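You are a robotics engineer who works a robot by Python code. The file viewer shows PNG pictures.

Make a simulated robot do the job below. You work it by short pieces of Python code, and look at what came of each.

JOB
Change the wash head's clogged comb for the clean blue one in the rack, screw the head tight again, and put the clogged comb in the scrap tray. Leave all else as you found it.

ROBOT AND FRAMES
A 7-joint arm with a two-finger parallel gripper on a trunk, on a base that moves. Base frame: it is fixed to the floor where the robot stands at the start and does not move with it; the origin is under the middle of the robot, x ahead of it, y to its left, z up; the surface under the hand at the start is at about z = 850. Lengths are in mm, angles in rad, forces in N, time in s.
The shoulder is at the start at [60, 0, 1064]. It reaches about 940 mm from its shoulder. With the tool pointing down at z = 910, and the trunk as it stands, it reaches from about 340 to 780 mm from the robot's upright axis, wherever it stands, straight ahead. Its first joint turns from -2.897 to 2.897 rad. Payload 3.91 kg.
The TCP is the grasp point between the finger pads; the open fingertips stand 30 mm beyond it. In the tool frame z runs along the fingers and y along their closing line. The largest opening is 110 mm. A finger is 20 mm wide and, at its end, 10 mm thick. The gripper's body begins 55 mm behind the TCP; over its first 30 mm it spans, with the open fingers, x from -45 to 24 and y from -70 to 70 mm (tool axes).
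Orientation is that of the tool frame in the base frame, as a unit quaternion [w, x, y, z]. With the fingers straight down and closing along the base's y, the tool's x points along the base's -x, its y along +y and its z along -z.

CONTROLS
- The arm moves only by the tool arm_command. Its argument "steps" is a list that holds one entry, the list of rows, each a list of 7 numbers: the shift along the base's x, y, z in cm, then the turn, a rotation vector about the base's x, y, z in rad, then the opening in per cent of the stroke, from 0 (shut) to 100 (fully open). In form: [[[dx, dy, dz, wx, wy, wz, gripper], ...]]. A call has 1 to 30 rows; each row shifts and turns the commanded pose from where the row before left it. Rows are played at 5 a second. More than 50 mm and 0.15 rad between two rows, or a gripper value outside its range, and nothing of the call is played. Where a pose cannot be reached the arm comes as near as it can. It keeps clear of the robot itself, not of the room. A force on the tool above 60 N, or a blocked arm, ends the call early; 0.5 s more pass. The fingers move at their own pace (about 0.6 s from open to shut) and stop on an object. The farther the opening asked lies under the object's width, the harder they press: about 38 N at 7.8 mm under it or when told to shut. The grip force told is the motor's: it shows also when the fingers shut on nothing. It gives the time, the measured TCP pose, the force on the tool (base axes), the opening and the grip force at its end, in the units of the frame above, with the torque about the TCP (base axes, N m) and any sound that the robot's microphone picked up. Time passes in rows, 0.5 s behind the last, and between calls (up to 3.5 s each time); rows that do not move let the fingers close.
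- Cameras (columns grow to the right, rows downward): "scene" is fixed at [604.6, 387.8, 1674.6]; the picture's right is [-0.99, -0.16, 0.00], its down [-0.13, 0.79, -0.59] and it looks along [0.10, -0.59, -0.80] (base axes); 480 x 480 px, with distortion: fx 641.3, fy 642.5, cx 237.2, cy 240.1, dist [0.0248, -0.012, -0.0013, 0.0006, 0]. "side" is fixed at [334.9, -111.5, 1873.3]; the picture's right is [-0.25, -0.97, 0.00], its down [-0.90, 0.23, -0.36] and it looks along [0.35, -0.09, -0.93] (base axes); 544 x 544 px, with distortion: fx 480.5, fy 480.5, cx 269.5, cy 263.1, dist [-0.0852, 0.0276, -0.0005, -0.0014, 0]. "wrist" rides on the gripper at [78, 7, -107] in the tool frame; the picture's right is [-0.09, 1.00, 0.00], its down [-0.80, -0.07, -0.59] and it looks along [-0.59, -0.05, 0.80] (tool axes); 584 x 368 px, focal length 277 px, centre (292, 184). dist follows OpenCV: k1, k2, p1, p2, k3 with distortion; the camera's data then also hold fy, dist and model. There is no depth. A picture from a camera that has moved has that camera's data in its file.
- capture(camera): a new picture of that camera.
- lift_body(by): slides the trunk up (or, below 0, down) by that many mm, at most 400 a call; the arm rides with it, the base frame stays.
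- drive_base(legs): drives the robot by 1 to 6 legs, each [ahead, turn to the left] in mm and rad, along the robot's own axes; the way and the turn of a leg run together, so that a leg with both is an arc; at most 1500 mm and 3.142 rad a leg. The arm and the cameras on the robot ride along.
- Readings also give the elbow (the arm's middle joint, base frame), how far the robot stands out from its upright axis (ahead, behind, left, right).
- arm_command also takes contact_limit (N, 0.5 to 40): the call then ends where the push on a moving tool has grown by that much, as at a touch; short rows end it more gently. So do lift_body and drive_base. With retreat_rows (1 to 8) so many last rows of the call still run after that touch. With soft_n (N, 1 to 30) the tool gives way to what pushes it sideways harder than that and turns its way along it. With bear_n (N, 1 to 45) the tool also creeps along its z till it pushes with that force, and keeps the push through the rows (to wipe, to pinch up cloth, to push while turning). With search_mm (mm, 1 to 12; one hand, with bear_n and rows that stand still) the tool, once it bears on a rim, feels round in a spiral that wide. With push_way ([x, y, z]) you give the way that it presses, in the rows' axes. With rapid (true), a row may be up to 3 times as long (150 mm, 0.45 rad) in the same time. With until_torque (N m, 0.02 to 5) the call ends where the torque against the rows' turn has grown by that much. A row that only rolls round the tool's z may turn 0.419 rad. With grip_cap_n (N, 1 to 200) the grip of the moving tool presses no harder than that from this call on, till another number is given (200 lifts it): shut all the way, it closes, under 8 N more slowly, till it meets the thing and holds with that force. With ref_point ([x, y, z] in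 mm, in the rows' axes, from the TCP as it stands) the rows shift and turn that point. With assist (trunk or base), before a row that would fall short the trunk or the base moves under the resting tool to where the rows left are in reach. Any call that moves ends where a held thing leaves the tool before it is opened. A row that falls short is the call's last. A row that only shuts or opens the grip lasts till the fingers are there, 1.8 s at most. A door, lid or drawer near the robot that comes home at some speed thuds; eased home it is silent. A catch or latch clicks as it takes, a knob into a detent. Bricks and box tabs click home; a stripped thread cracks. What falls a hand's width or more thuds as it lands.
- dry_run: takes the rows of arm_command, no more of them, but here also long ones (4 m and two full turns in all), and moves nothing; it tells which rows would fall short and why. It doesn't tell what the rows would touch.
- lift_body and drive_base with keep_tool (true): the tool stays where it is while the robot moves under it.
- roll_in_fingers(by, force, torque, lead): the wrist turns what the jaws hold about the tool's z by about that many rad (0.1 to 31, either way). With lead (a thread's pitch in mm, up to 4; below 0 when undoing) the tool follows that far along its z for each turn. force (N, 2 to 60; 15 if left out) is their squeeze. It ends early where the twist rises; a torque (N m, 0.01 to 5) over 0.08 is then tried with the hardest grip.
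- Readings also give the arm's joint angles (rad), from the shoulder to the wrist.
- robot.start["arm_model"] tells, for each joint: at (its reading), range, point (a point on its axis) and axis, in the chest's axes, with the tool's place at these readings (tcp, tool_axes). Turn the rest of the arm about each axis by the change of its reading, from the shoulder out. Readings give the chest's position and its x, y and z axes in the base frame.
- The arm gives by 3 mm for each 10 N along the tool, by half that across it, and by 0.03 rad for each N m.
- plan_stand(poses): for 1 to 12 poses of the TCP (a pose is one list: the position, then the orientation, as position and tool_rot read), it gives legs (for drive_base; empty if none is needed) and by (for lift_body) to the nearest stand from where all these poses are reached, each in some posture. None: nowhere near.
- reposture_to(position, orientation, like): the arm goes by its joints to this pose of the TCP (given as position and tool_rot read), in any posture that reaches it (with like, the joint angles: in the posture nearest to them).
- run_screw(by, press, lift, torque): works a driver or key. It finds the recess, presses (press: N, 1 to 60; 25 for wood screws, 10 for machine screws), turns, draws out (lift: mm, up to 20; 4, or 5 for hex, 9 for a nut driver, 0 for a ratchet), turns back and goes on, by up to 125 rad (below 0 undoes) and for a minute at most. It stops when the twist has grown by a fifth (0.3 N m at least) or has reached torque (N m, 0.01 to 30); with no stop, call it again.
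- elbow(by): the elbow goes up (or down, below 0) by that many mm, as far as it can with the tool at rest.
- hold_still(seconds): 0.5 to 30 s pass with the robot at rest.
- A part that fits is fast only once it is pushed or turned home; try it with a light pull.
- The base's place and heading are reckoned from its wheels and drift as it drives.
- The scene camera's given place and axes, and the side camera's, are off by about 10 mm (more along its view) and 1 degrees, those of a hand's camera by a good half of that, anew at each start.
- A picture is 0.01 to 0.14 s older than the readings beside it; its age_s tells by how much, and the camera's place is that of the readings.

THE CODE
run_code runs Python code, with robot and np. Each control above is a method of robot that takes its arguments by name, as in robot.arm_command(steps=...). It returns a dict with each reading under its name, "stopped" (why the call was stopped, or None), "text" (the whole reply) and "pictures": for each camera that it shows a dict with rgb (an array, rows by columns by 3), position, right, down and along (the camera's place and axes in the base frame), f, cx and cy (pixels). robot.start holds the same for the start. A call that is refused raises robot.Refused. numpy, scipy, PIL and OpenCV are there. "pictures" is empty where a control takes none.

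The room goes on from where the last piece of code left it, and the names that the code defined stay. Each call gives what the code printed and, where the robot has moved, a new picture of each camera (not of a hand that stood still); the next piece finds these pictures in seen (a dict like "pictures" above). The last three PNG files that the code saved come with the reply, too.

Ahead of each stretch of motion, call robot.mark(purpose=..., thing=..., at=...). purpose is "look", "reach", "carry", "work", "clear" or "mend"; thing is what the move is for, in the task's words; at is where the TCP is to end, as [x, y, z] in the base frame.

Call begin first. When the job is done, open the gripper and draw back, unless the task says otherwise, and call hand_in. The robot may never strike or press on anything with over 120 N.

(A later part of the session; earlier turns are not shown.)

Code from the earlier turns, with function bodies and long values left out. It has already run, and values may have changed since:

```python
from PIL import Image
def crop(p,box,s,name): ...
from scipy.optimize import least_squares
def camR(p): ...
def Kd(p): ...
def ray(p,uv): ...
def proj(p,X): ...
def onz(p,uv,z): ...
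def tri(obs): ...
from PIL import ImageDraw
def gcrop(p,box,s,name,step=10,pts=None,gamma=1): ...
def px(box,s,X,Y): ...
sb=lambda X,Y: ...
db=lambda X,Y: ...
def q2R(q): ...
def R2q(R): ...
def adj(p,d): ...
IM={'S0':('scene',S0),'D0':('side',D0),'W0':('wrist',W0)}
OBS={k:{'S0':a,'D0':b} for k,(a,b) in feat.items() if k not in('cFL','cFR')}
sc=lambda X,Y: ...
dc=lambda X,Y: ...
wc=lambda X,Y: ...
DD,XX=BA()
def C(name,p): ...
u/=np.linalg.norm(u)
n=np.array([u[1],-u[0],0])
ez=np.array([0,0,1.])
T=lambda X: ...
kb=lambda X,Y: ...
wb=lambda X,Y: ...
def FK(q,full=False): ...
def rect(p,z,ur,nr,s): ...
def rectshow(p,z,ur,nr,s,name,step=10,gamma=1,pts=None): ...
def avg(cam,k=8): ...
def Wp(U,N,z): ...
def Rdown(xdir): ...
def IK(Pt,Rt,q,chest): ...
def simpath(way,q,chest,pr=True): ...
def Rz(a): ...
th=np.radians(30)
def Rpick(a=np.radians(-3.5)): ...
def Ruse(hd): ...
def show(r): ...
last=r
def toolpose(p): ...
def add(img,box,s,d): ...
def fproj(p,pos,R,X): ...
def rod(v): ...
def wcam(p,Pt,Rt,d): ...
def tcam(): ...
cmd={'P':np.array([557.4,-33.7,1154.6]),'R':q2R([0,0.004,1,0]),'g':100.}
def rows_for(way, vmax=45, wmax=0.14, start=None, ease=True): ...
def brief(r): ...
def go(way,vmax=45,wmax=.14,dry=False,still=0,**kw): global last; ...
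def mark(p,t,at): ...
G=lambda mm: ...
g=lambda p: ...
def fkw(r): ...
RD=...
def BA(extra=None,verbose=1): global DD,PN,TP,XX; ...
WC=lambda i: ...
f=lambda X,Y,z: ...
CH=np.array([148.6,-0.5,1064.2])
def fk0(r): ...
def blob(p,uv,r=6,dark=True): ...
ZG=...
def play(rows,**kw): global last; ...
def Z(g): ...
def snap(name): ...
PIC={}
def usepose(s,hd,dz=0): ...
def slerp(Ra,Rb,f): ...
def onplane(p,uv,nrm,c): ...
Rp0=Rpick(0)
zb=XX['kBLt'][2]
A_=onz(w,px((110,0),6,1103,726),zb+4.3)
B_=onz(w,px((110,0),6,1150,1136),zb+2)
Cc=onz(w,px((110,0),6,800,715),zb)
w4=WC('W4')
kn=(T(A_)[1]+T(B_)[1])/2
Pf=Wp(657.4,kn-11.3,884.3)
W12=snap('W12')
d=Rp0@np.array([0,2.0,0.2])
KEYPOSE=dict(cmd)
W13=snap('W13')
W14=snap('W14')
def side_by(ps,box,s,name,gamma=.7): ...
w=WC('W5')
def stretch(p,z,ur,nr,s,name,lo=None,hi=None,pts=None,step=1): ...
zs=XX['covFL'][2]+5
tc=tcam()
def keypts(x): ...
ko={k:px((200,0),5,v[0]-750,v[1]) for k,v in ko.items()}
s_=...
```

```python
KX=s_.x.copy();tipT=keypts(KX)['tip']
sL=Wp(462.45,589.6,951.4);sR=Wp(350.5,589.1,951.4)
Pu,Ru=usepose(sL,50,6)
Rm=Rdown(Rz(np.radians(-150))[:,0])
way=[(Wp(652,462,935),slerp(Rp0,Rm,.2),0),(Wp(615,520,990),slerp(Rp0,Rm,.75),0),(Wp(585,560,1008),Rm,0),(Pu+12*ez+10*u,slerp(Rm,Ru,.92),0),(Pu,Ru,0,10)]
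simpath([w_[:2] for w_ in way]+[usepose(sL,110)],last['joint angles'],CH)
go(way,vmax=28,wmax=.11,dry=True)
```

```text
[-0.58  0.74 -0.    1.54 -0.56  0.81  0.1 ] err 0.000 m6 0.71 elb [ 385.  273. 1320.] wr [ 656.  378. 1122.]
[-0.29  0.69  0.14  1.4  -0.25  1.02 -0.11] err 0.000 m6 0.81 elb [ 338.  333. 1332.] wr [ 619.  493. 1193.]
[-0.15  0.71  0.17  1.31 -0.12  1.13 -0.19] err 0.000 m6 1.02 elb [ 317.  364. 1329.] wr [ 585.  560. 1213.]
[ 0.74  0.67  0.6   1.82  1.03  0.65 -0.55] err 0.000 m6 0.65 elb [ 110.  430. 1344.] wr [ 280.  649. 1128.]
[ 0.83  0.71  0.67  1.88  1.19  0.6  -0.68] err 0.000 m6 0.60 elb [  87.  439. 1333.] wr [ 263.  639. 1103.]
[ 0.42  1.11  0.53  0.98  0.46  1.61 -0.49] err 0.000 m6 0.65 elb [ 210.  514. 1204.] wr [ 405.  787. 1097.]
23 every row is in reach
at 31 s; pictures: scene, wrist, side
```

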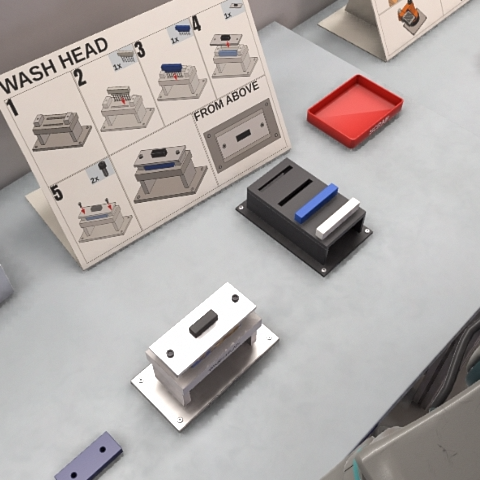

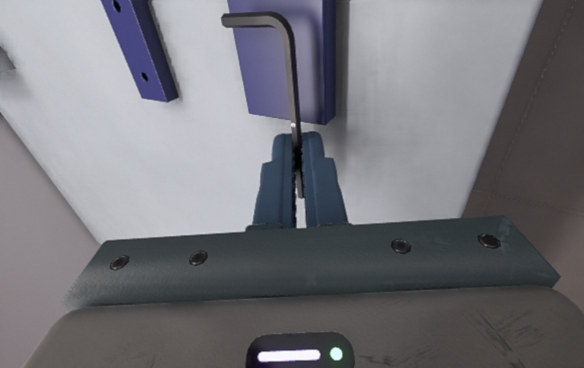

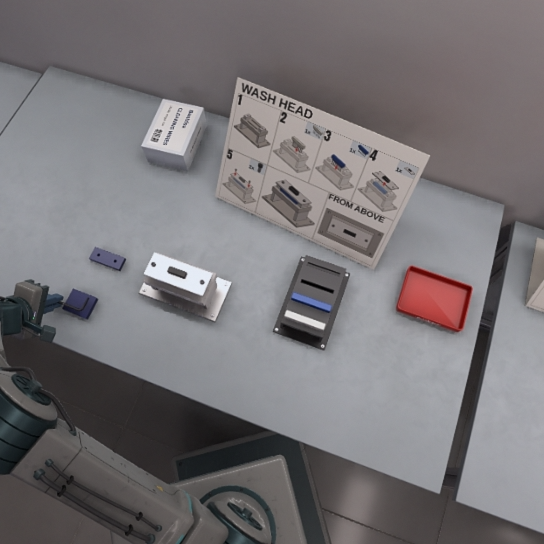

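```python
mark('carry','hex key to the left screw',usepose(sL,50)[0])
r=go(way,vmax=28,wmax=.11)
W15=snap('W15');w=wcam(W15,*RD['W15'],DD['wrist'])
def circ(c,r,k=24): a=np.linspace(0,2*np.pi,k,endpoint=False);return np.array(c)+r*np.c_[np.cos(a),np.sin(a),0*a]
gcrop(W15,(140,0,320,100),8,'a.png',10,pts=proj(w,list(XX.values())+[sL]),gamma=.7)
print(T(RD['W15'][0]+RD['W15'][1]@tipT-sL))
S15=robot.capture(camera='scene')['pictures']['scene']
gcrop(S15,(110,290,230,390),10,'b.png',10,pts=proj(C('scene',S15),[sL,RD['W15'][0]+RD['W15'][1]@tipT]))
```

```text
t 36.3 stop None T [438.88 653.9  999.3 ] dev [-0.88  1.15 -1.07] [0. 0. 3.] F [0.2, -0.6, 0.1] M [0.0, 0.0, 0.01] w 4.1 37.4 q [0.84, 0.721, 0.693, 1.874, 1.159, 0.59, -0.656]
    {"joints allow a turn about the tool's z of": [3.665, -4.189]}
W15 read [-0.88  1.15 -1.07] fk [-0.05  2.54  0.86] cam [0.66 2.25 2.04]
[-0.54  1.8   5.92]
at 36 s; pictures: scene, wrist, side, a.png, b.png
```

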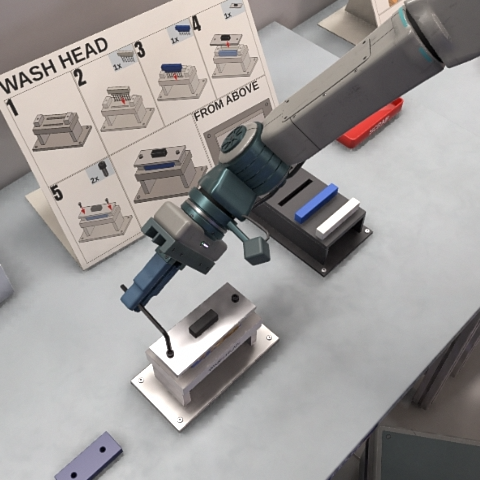

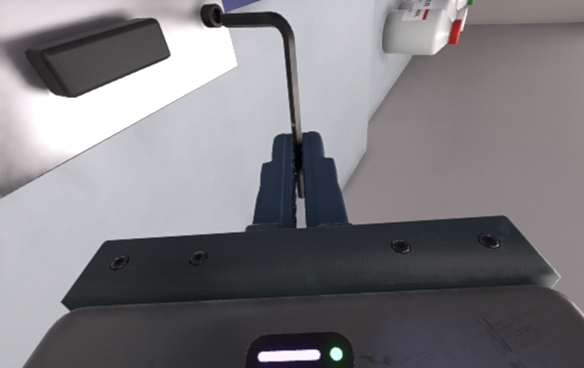

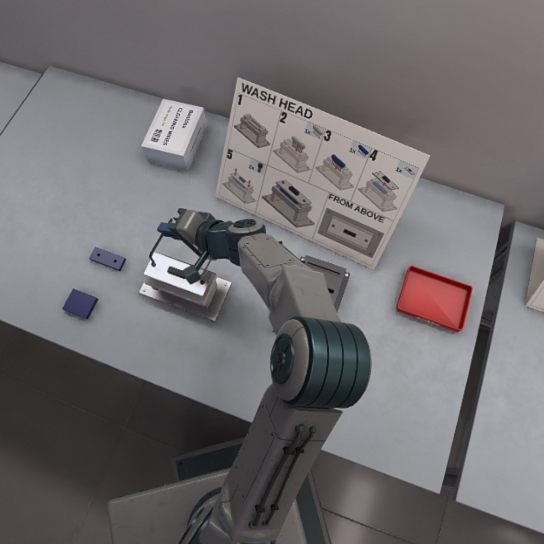

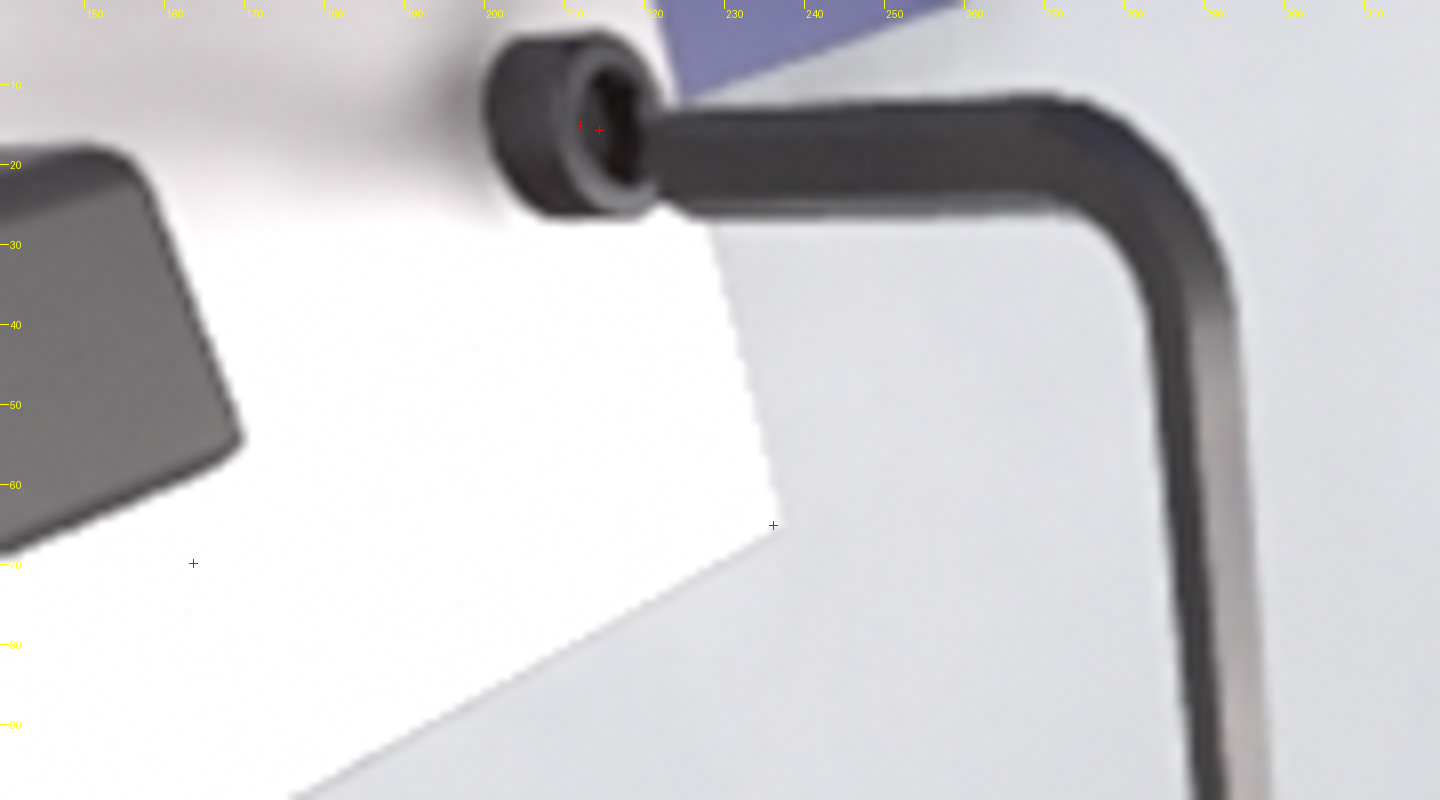

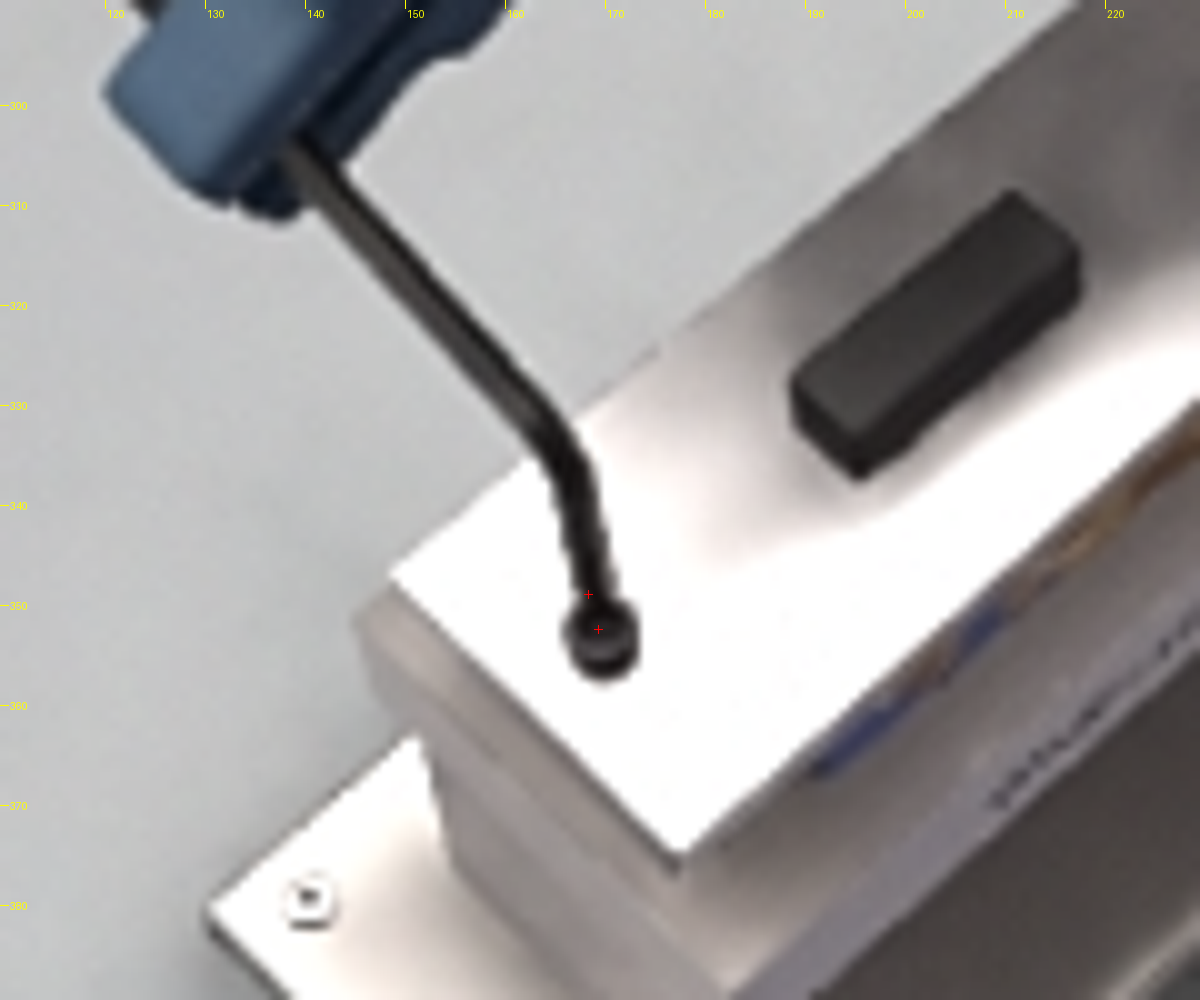

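```python
mark('work','left screw: set the key in and loosen it',usepose(sL,50,-3)[0])
r=go([(cmd['P']+1.3*u-2.1*n-3.5*ez,cmd['R'],0,2.5)])
def lookkey(name,s,fn='a.png'):
    p=snap(name);w=wcam(p,*RD[name],DD['wrist']);kp=keypts(KX)
    print('tip-screw',T(RD[name][0]+RD[name][1]@kp['tip']-s),'tip px',proj(tcam(),kp['tip']),'screw px',proj(w,s))
    up=np.cross(kp['s'],kp['e1']);a=np.linspace(0,2*np.pi,12,endpoint=False)
    ring=kp['tip']+4.25*(np.outer(np.cos(a),kp['e1'])+np.outer(np.sin(a),up))
    gcrop(p,(190,0,310,60),12,fn,5,pts=proj(tcam(),[kp['tip'],kp['v1'],kp['v2'],kp['v1']-20*kp['s'],kp['v2']-20*kp['s'],kp['c']-15*kp['e1']]+list(ring)),gamma=.6)
    return p
W16=lookkey('W16',sL)
S16=robot.capture(camera='scene')['pictures']['scene']
gcrop(S16,(150,325,190,365),20,'b.png',5,pts=proj(C('scene',S15),[sL,sL+10*ez,sL+20*ez]))
```

```text
t 37.0 stop None T [441.61 652.56 995.  ] dev [ 0.55  1.91 -1.87] [0. 0. 3.] F [-0.4, -0.7, -0.9] M [-0.02, 0.01, -0.01] w 4.1 38.4 q [0.841, 0.73, 0.698, 1.883, 1.169, 0.579, -0.675]
    {"joints allow a turn about the tool's z of": [3.665, -4.189]}
W16 read [ 0.55  1.91 -1.87] fk [-0.19  1.76 -0.84] cam [0.51 1.72 0.35]
tip-screw [ 1.34 -0.32  1.15] tip px [224.47  20.1 ] screw px [220.87  21.69]
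at 37 s; pictures: scene, wrist, side, a.png, b.png
```

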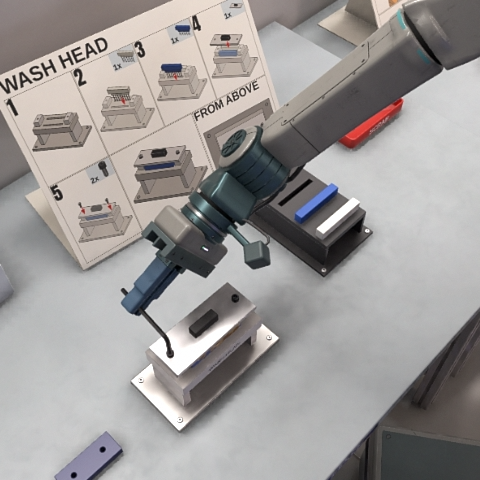

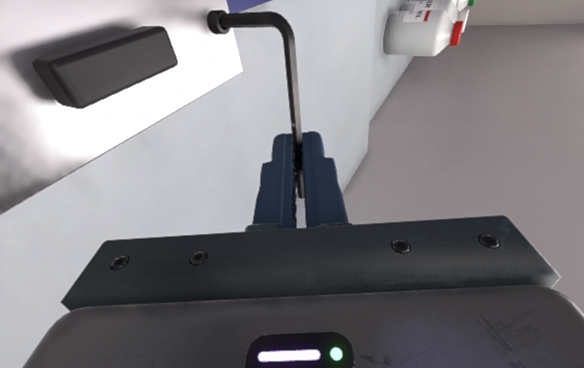

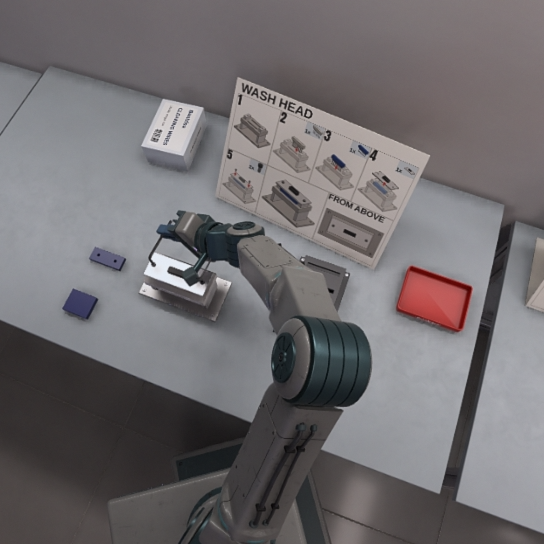

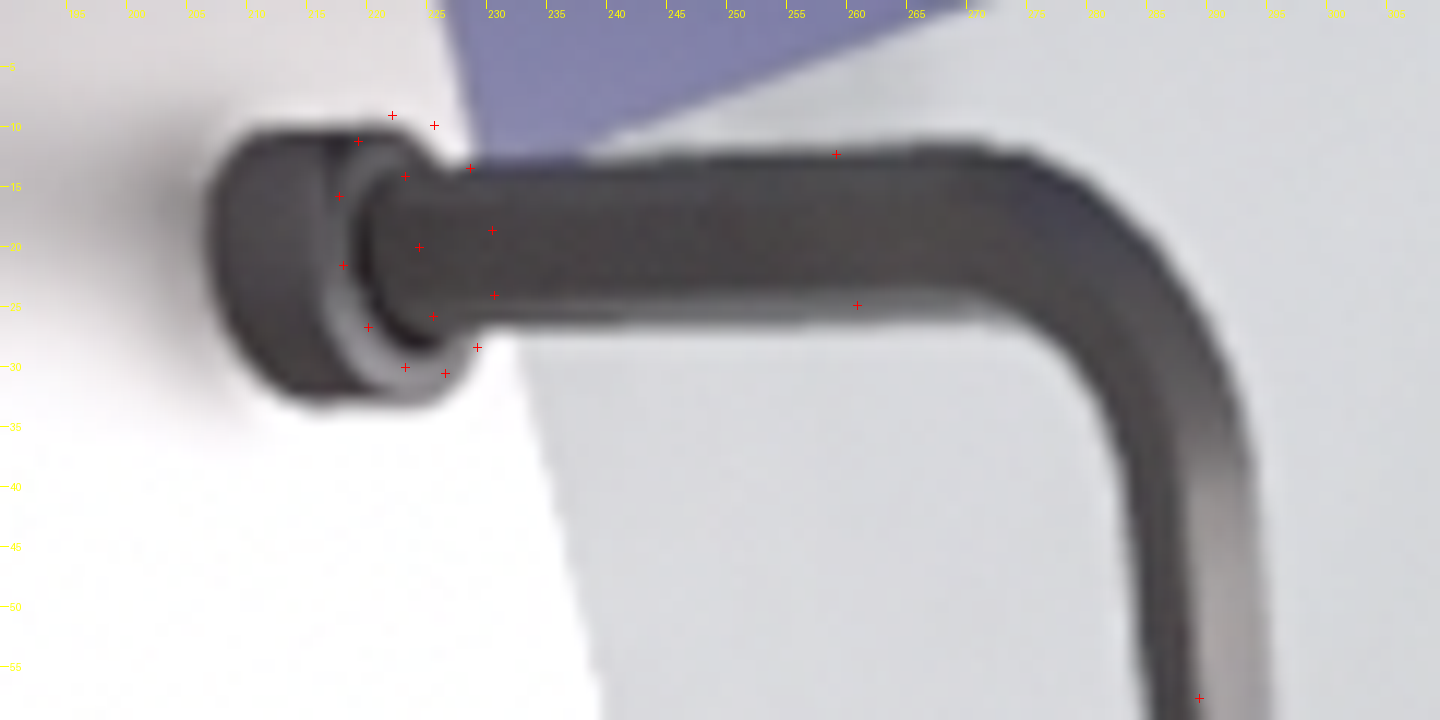

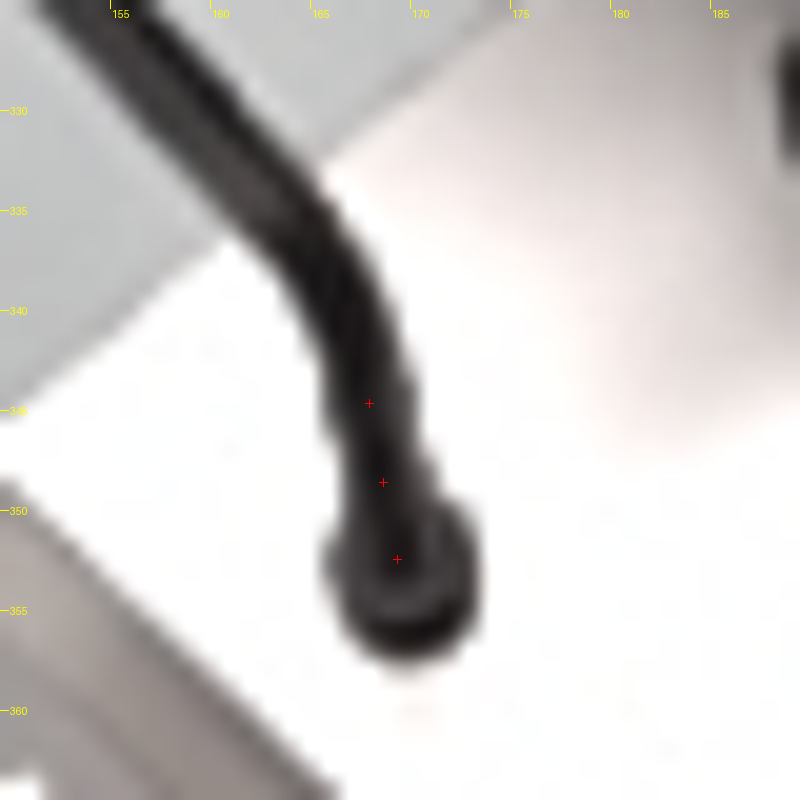

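```python
P1=cmd['P']-.4*u+.5*n
r=go([(P1-.4*ez,cmd['R'],0,.8),(P1-4*ez,cmd['R'],0,.8)],contact_limit=4,still=2)
W17=lookkey('W17',sL)
```

```text
t 39.0 stop None T [441.95 652.69 993.1 ] dev [1.29 1.54 0.23] [-3.  2.  6.] F [0.6, -0.3, -0.3] M [-0.01, 0.0, -0.02] w 4.1 38.1 q [0.836, 0.737, 0.696, 1.878, 1.168, 0.578, -0.677]
    {'mean force': [-0.54, -0.65, 0.63], "joints allow a turn about the tool's z of": [3.665, -4.189]}
W17 read [1.29 1.54 0.23] fk [1.85 1.91 1.03] cam [0.8  1.2  0.49]
tip-screw [ 2.06 -0.   -0.9 ] tip px [224.47  20.1 ] screw px [223.04  21.15]
at 39 s; pictures: scene, wrist, side, a.png
```

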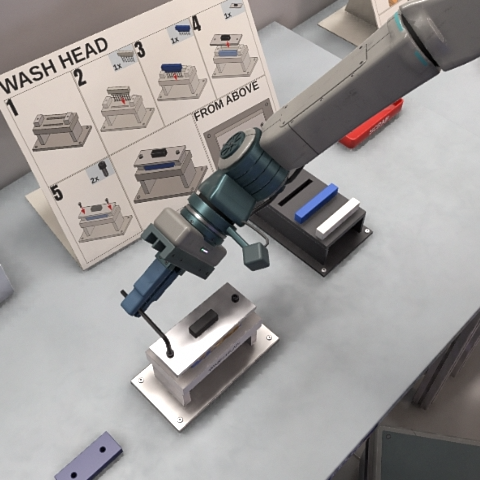

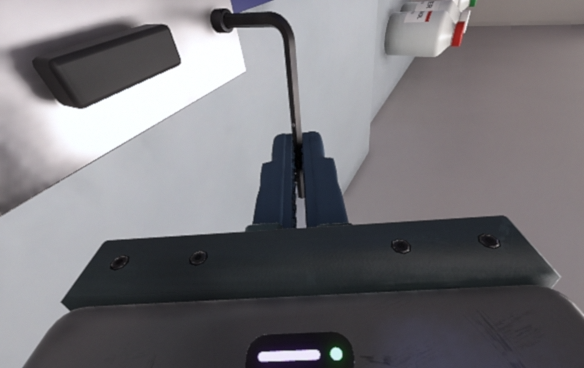

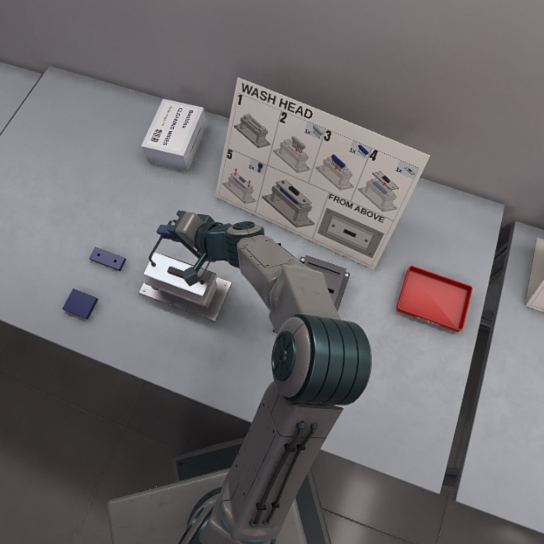

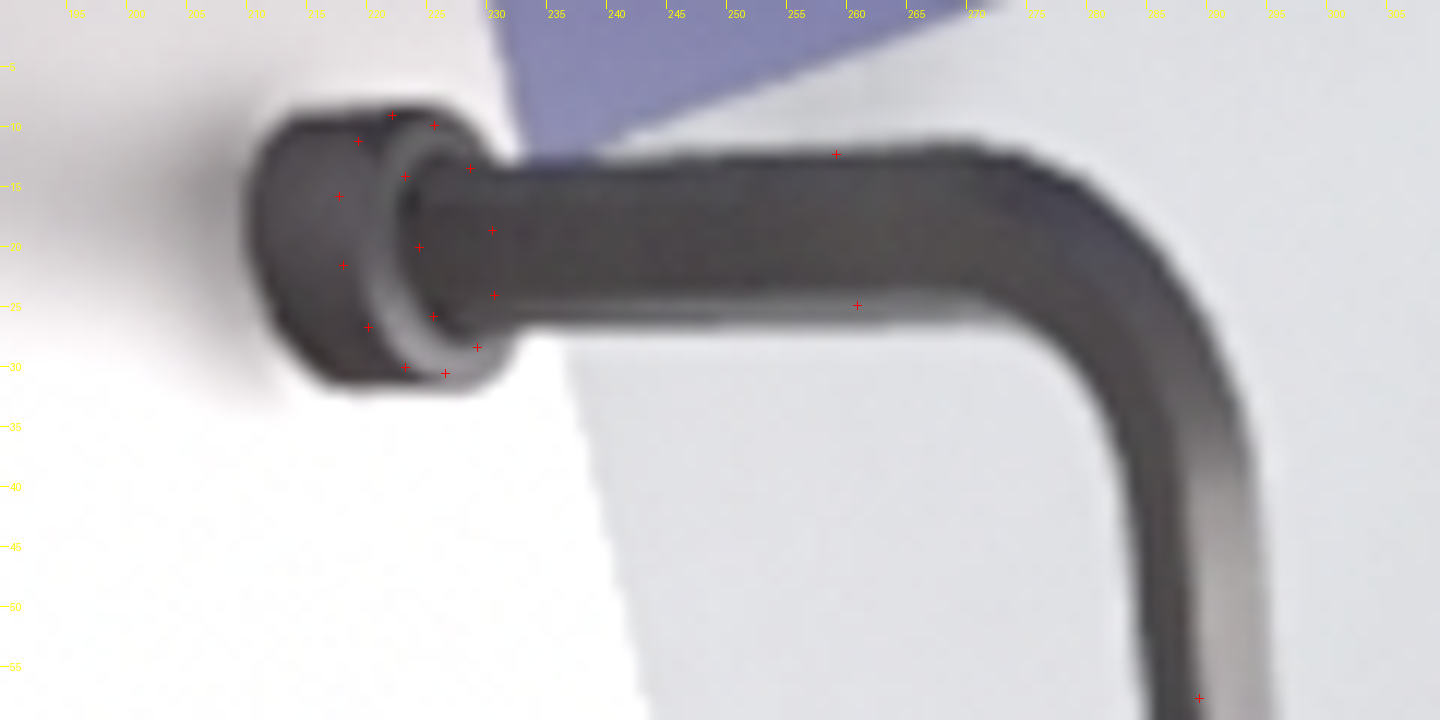

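```python
r=go([(cmd['P']-2.2*ez,cmd['R'],0,.8)],contact_limit=5,still=2)
W18=lookkey('W18',sL)
```

```text
t 40.4 stop None T [440.4 653.8 990.9] dev [-0.26  2.64  0.23] [3. 2. 3.] F [1.8, -0.7, 2.7] M [0.1, 0.08, -0.04] w 4.1 38.1 q [0.838, 0.744, 0.696, 1.878, 1.171, 0.578, -0.682]
    {'mean force': [0.85, -0.79, 2.72], "joints allow a turn about the tool's z of": [3.665, -4.189]}
W18 read [-0.26  2.64  0.23] fk [1.11 2.29 0.66] cam [1.9  2.24 1.12]
tip-screw [ 1.24  0.62 -2.95] tip px [224.47  20.1 ] screw px [227.29  18.97]
at 40 s; pictures: scene, wrist, side, a.png
```

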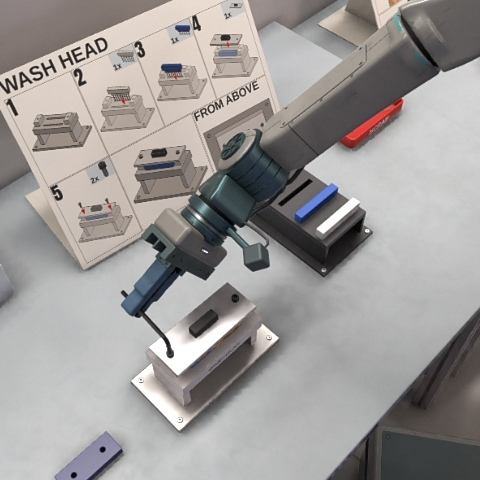

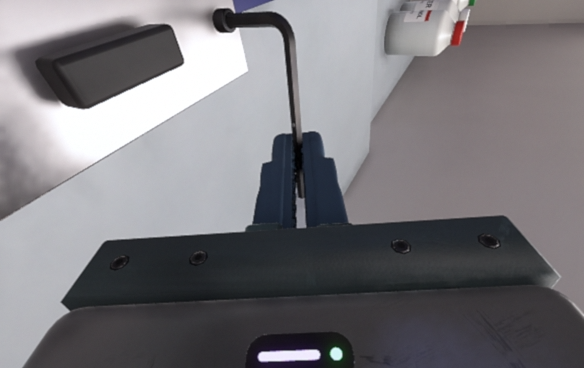

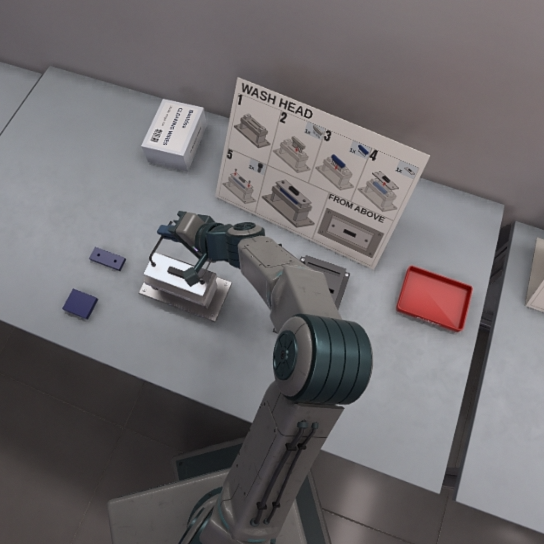

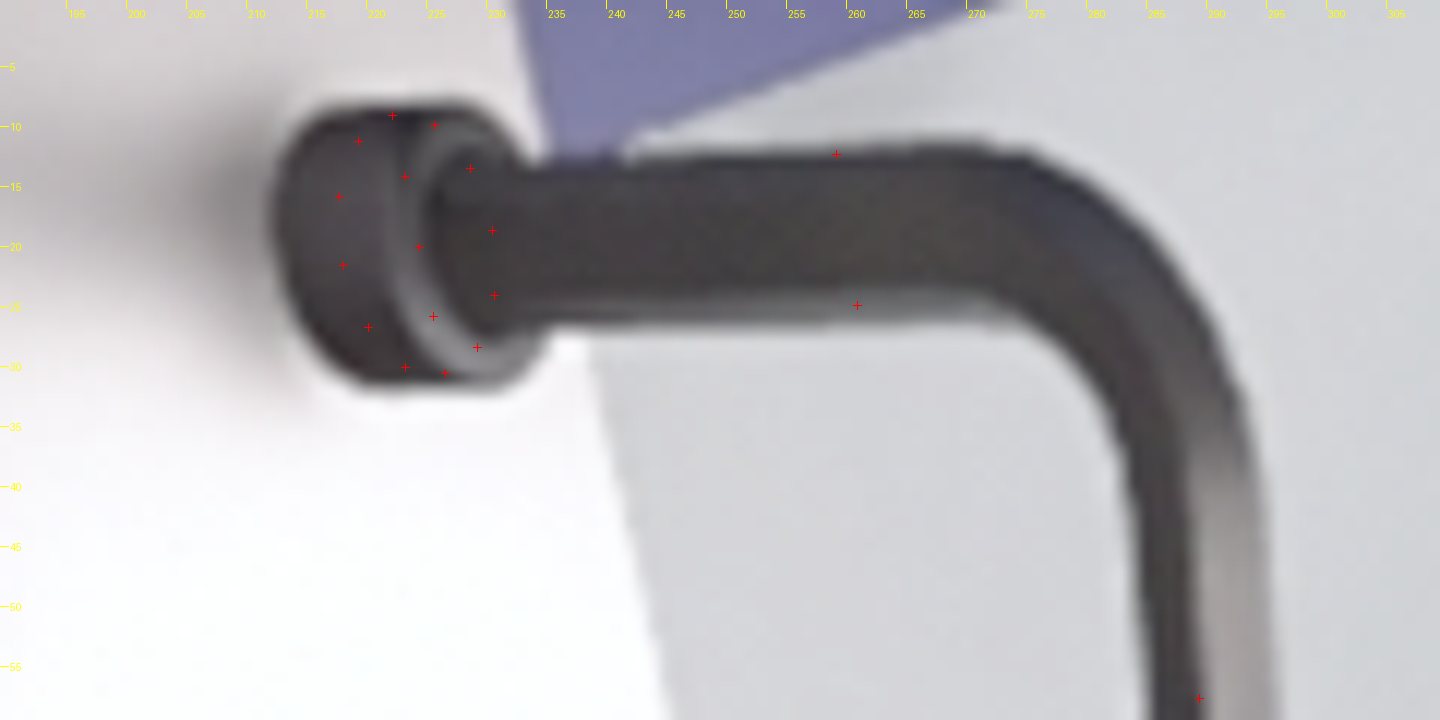

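```python
def tq(r):
    Rm_=q2R(r['tool_rot']);F=np.array(r.get('mean force',r['ft_force']));return np.array(r['wrist_torque'])+np.cross(-(Rm_@tipT)/1000,F)
def head(R_): return np.degrees(np.arctan2(R_[1,0],R_[0,0]))%360-90
def turn(deg,step=2.5,dz=0,still=0,shift=np.zeros(3),**kw):
    c=cmd['P']+cmd['R']@tipT;k=int(np.ceil(abs(deg)/step));rows=[];Pp=cmd['P']
    for i in range(1,k+1):
        Pn=c+Rz(np.radians(deg*i/k))@(cmd['P']-c)+(dz*ez+shift)*i/k
        rows.append([float(a) for a in np.r_[(Pn-Pp)/10,0,0,np.radians(deg/k),0]]);Pp=Pn
    r=play(rows+[Z(0)]*still,**kw);print('   heading cmd %.1f meas %.1f'%(head(cmd['R']),head(q2R(r['tool_rot']))),'torque at tip',tq(r));return r
r=turn(5,dz=-.3);r=turn(4)
W19=lookkey('W19',sL)
```

```text
t 41.1 stop None T [446.26 654.77 990.9 ] dev [0.01 1.88 0.53] [ 5. -0. -0.] F [0.9, -1.9, 3.9] M [0.15, 0.07, 0.02] w 4.1 38.1 q [0.799, 0.761, 0.658, 1.817, 1.073, 0.661, -0.627]
    {"joints allow a turn about the tool's z of": [3.665, -4.014]}
   heading cmd 55.0 meas 55.0 torque at tip [ 0.03 -0.06 -0.01]
t 41.9 stop None T [451.13 655.23 990.9 ] dev [0.31 1.3  0.53] [-1.  3. -2.] F [1.4, -0.6, 2.4] M [0.11, 0.09, -0.04] w 4.1 38.0 q [0.766, 0.777, 0.628, 1.763, 1.0, 0.728, -0.585]
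    {"joints allow a turn about the tool's z of": [3.665, -4.014]}
   heading cmd 59.0 meas 58.9 torque at tip [0.02 0.04 0.  ]
W19 read [0.31 1.3  0.53] fk [0.61 1.54 0.78] cam [1.3  1.66 1.79]
tip-screw [ 1.54 -0.27 -3.16] tip px [224.47  20.1 ] screw px [227.6   20.81]
at 42 s; pictures: scene, wrist, side, a.png
```

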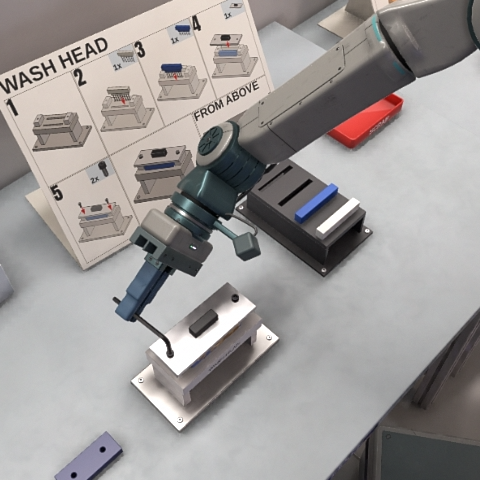

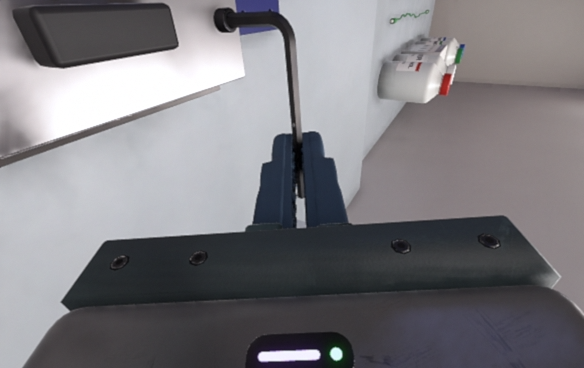

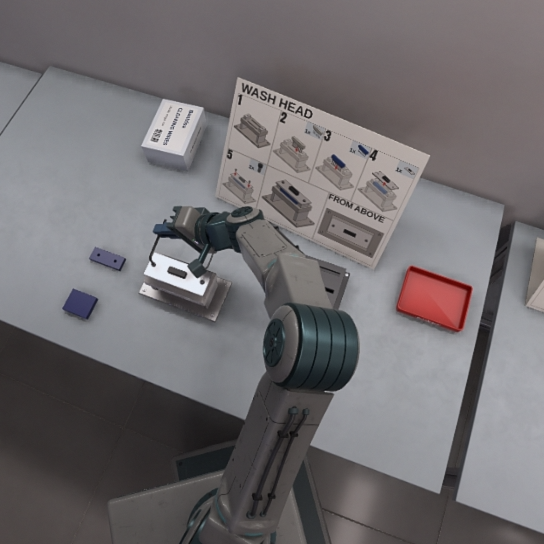

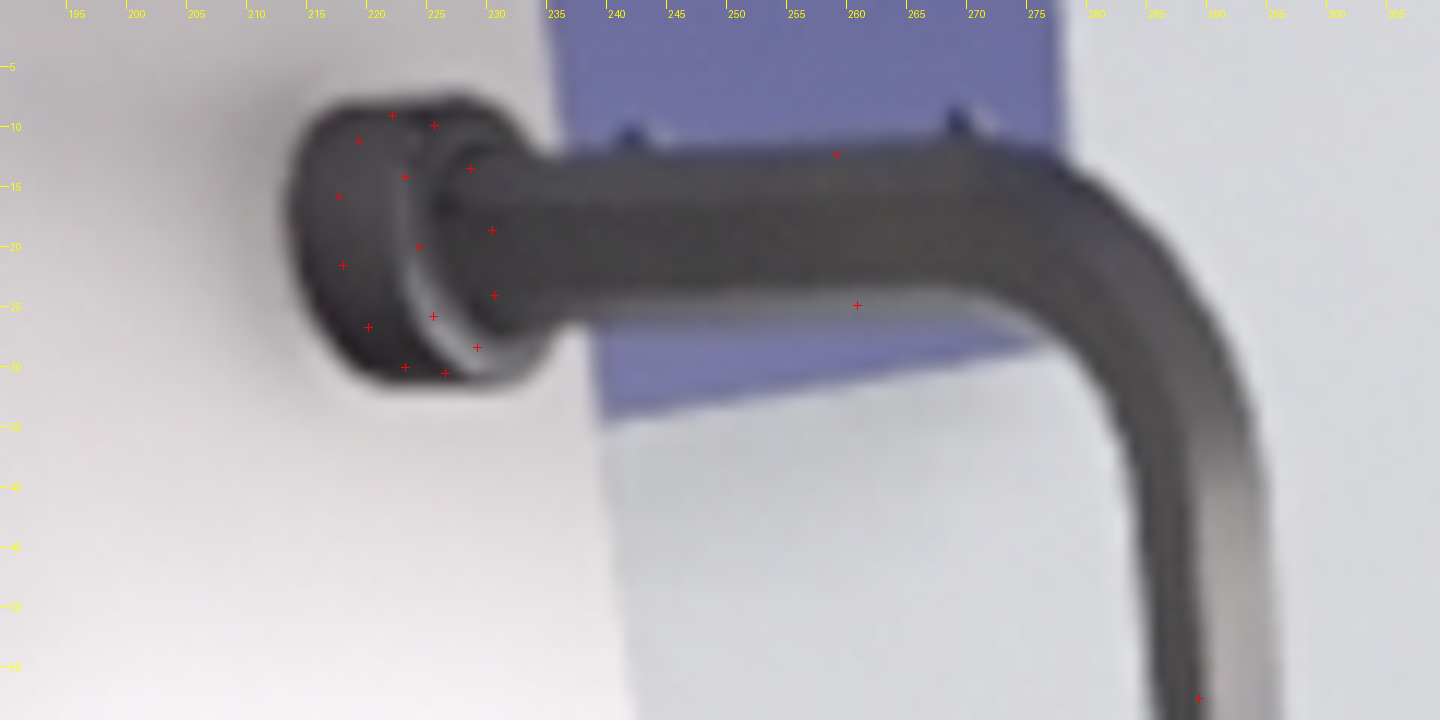

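```python
for i in range(4):
    r=turn(5)
    if abs(tq(r)[2])>.6: break
W20=lookkey('W20',sL)
```

```text
t 42.6 stop None T [457.22 656.53 992.6 ] dev [0.61 1.76 2.23] [ 6.  2. -4.] F [0.5, -0.7, 5.5] M [0.17, 0.2, -0.05] w 4.1 38.5 q [0.73, 0.801, 0.6, 1.693, 0.922, 0.813, -0.548]
    {"joints allow a turn about the tool's z of": [3.665, -3.84]}
   heading cmd 64.0 meas 63.8 torque at tip [-0.05 -0.06 -0.06]
t 43.4 stop None T [462.07 657.13 991.8 ] dev [-0.39  2.02  1.43] [ 5.  4. -5.] F [-0.3, -0.9, 4.1] M [0.11, 0.21, 0.05] w 4.1 38.0 q [0.696, 0.833, 0.581, 1.621, 0.853, 0.897, -0.522]
    {"joints allow a turn about the tool's z of": [3.665, -3.84]}
   heading cmd 69.0 meas 68.7 torque at tip [-0.02 -0.02 -0.01]
t 44.2 stop None T [468.1  656.63 991.3 ] dev [-0.2   1.7   0.93] [ 2.  0. -3.] F [-1.6, 0.2, 0.9] M [0.07, 0.17, 0.02] w 4.1 38.1 q [0.661, 0.862, 0.564, 1.545, 0.785, 0.984, -0.499]
    {"joints allow a turn about the tool's z of": [3.665, -3.665]}
   heading cmd 74.0 meas 73.8 torque at tip [ 0.03  0.05 -0.02]
t 45.1 stop None T [474.1  655.05 991.4 ] dev [-0.02  0.81  1.03] [-2.  2.  1.] F [-2.5, 0.8, -0.2] M [0.03, 0.15, 0.06] w 4.1 37.6 q [0.625, 0.895, 0.552, 1.468, 0.724, 1.072, -0.483]
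    {"joints allow a turn about the tool's z of": [3.665, -3.665]}
   heading cmd 79.0 meas 79.1 torque at tip [0.   0.05 0.03]
W20 read [-0.02  0.81  1.03] fk [0.72 1.11 0.93] cam [0.6  1.06 1.69]
tip-screw [ 0.97 -0.7  -2.85] tip px [224.47  20.1 ] screw px [227.65  20.92]
at 45 s; pictures: scene, wrist, side, a.png
```

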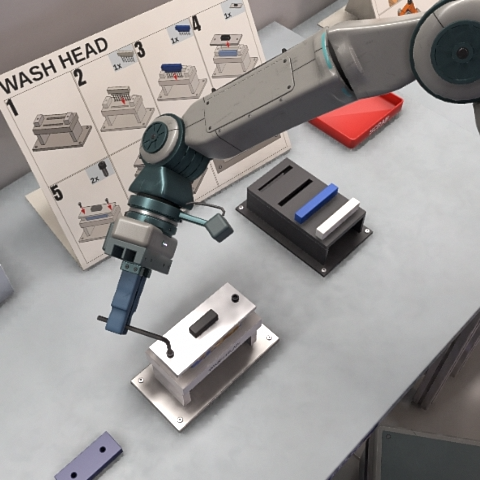

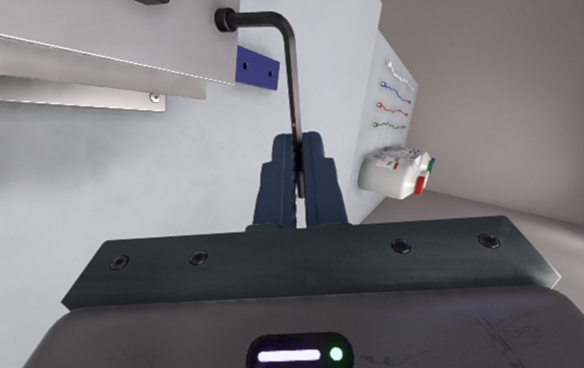

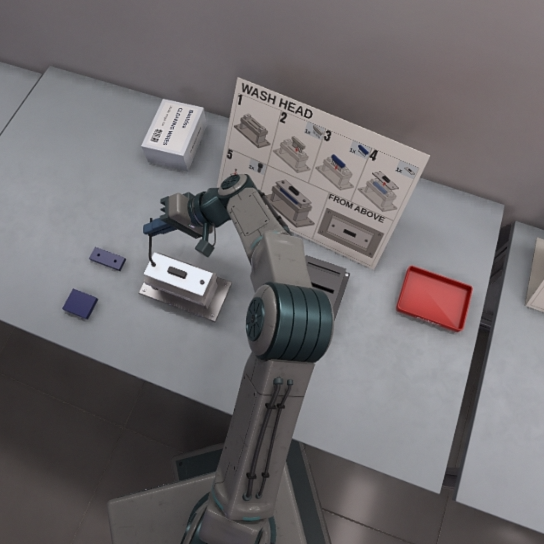

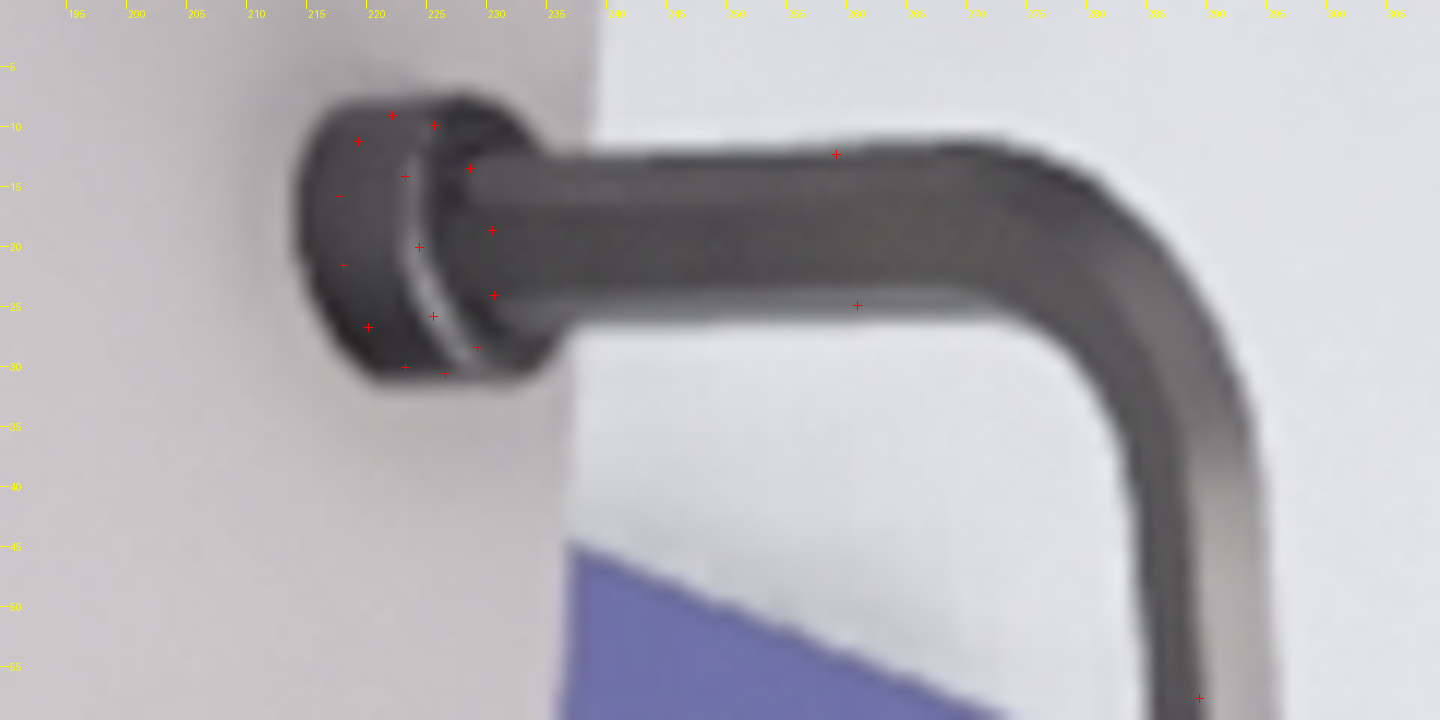

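```python
for i in range(4):
    r=turn(8,step=4,dz=-1.2 if i==0 else (-.6 if last['ft_force'][2]<2 else 0))
    if abs(tq(r)[2])>.25: break
W21=lookkey('W21',sL)
```

```text
t 45.9 stop None T [482.44 653.65 989.5 ] dev [-0.8   1.55  0.33] [1. 7. 1.] F [-3.6, -0.7, 2.2] M [0.05, 0.29, 0.04] w 4.1 38.1 q [0.572, 0.953, 0.541, 1.34, 0.644, 1.211, -0.468]
    {"joints allow a turn about the tool's z of": [3.665, -3.491]}
   heading cmd 87.0 meas 87.0 torque at tip [ 0.03 -0.   -0.08]
t 46.7 stop None T [491.97 650.65 991.6 ] dev [0.01 1.95 2.43] [-4. 13.  1.] F [-3.2, 0.3, 1.8] M [0.05, 0.29, 0.0] w 4.1 38.2 q [0.517, 1.011, 0.534, 1.211, 0.569, 1.351, -0.459]
    {"joints allow a turn about the tool's z of": [3.665, -3.316]}
   heading cmd 95.0 meas 95.1 torque at tip [ 0.02  0.04 -0.02]
t 47.4 stop None T [499.9  645.24 991.3 ] dev [-0.23  1.1   2.73] [ 4.  9. -2.] F [-0.5, 0.9, 4.1] M [0.02, 0.34, -0.02] w 4.1 37.8 q [0.463, 1.07, 0.536, 1.086, 0.508, 1.485, -0.471]
    {"joints allow a turn about the tool's z of": [3.665, -3.142]}
   heading cmd 103.0 meas 102.9 torque at tip [-0.03  0.04  0.04]
t 48.0 stop None T [506.48 640.17 990.1 ] dev [-1.1   1.7   1.53] [-0. 16. -4.] F [-2.1, 0.4, 5.5] M [-0.04, 0.42, 0.04] w 4.1 38.2 q [0.403, 1.133, 0.538, 0.949, 0.452, 1.627, -0.48]
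    {"joints allow a turn about the tool's z of": [3.665, -2.967]}
   heading cmd 111.0 meas 110.8 torque at tip [-0.02 -0.04  0.08]
W21 read [-1.1   1.7   1.53] fk [0.05 2.02 1.8 ] cam [-0.66  2.09  2.83]
tip-screw [ 0.29 -0.56 -3.07] tip px [224.47  20.1 ] screw px [228.78  20.18]
at 48 s; pictures: scene, wrist, side, a.png
```

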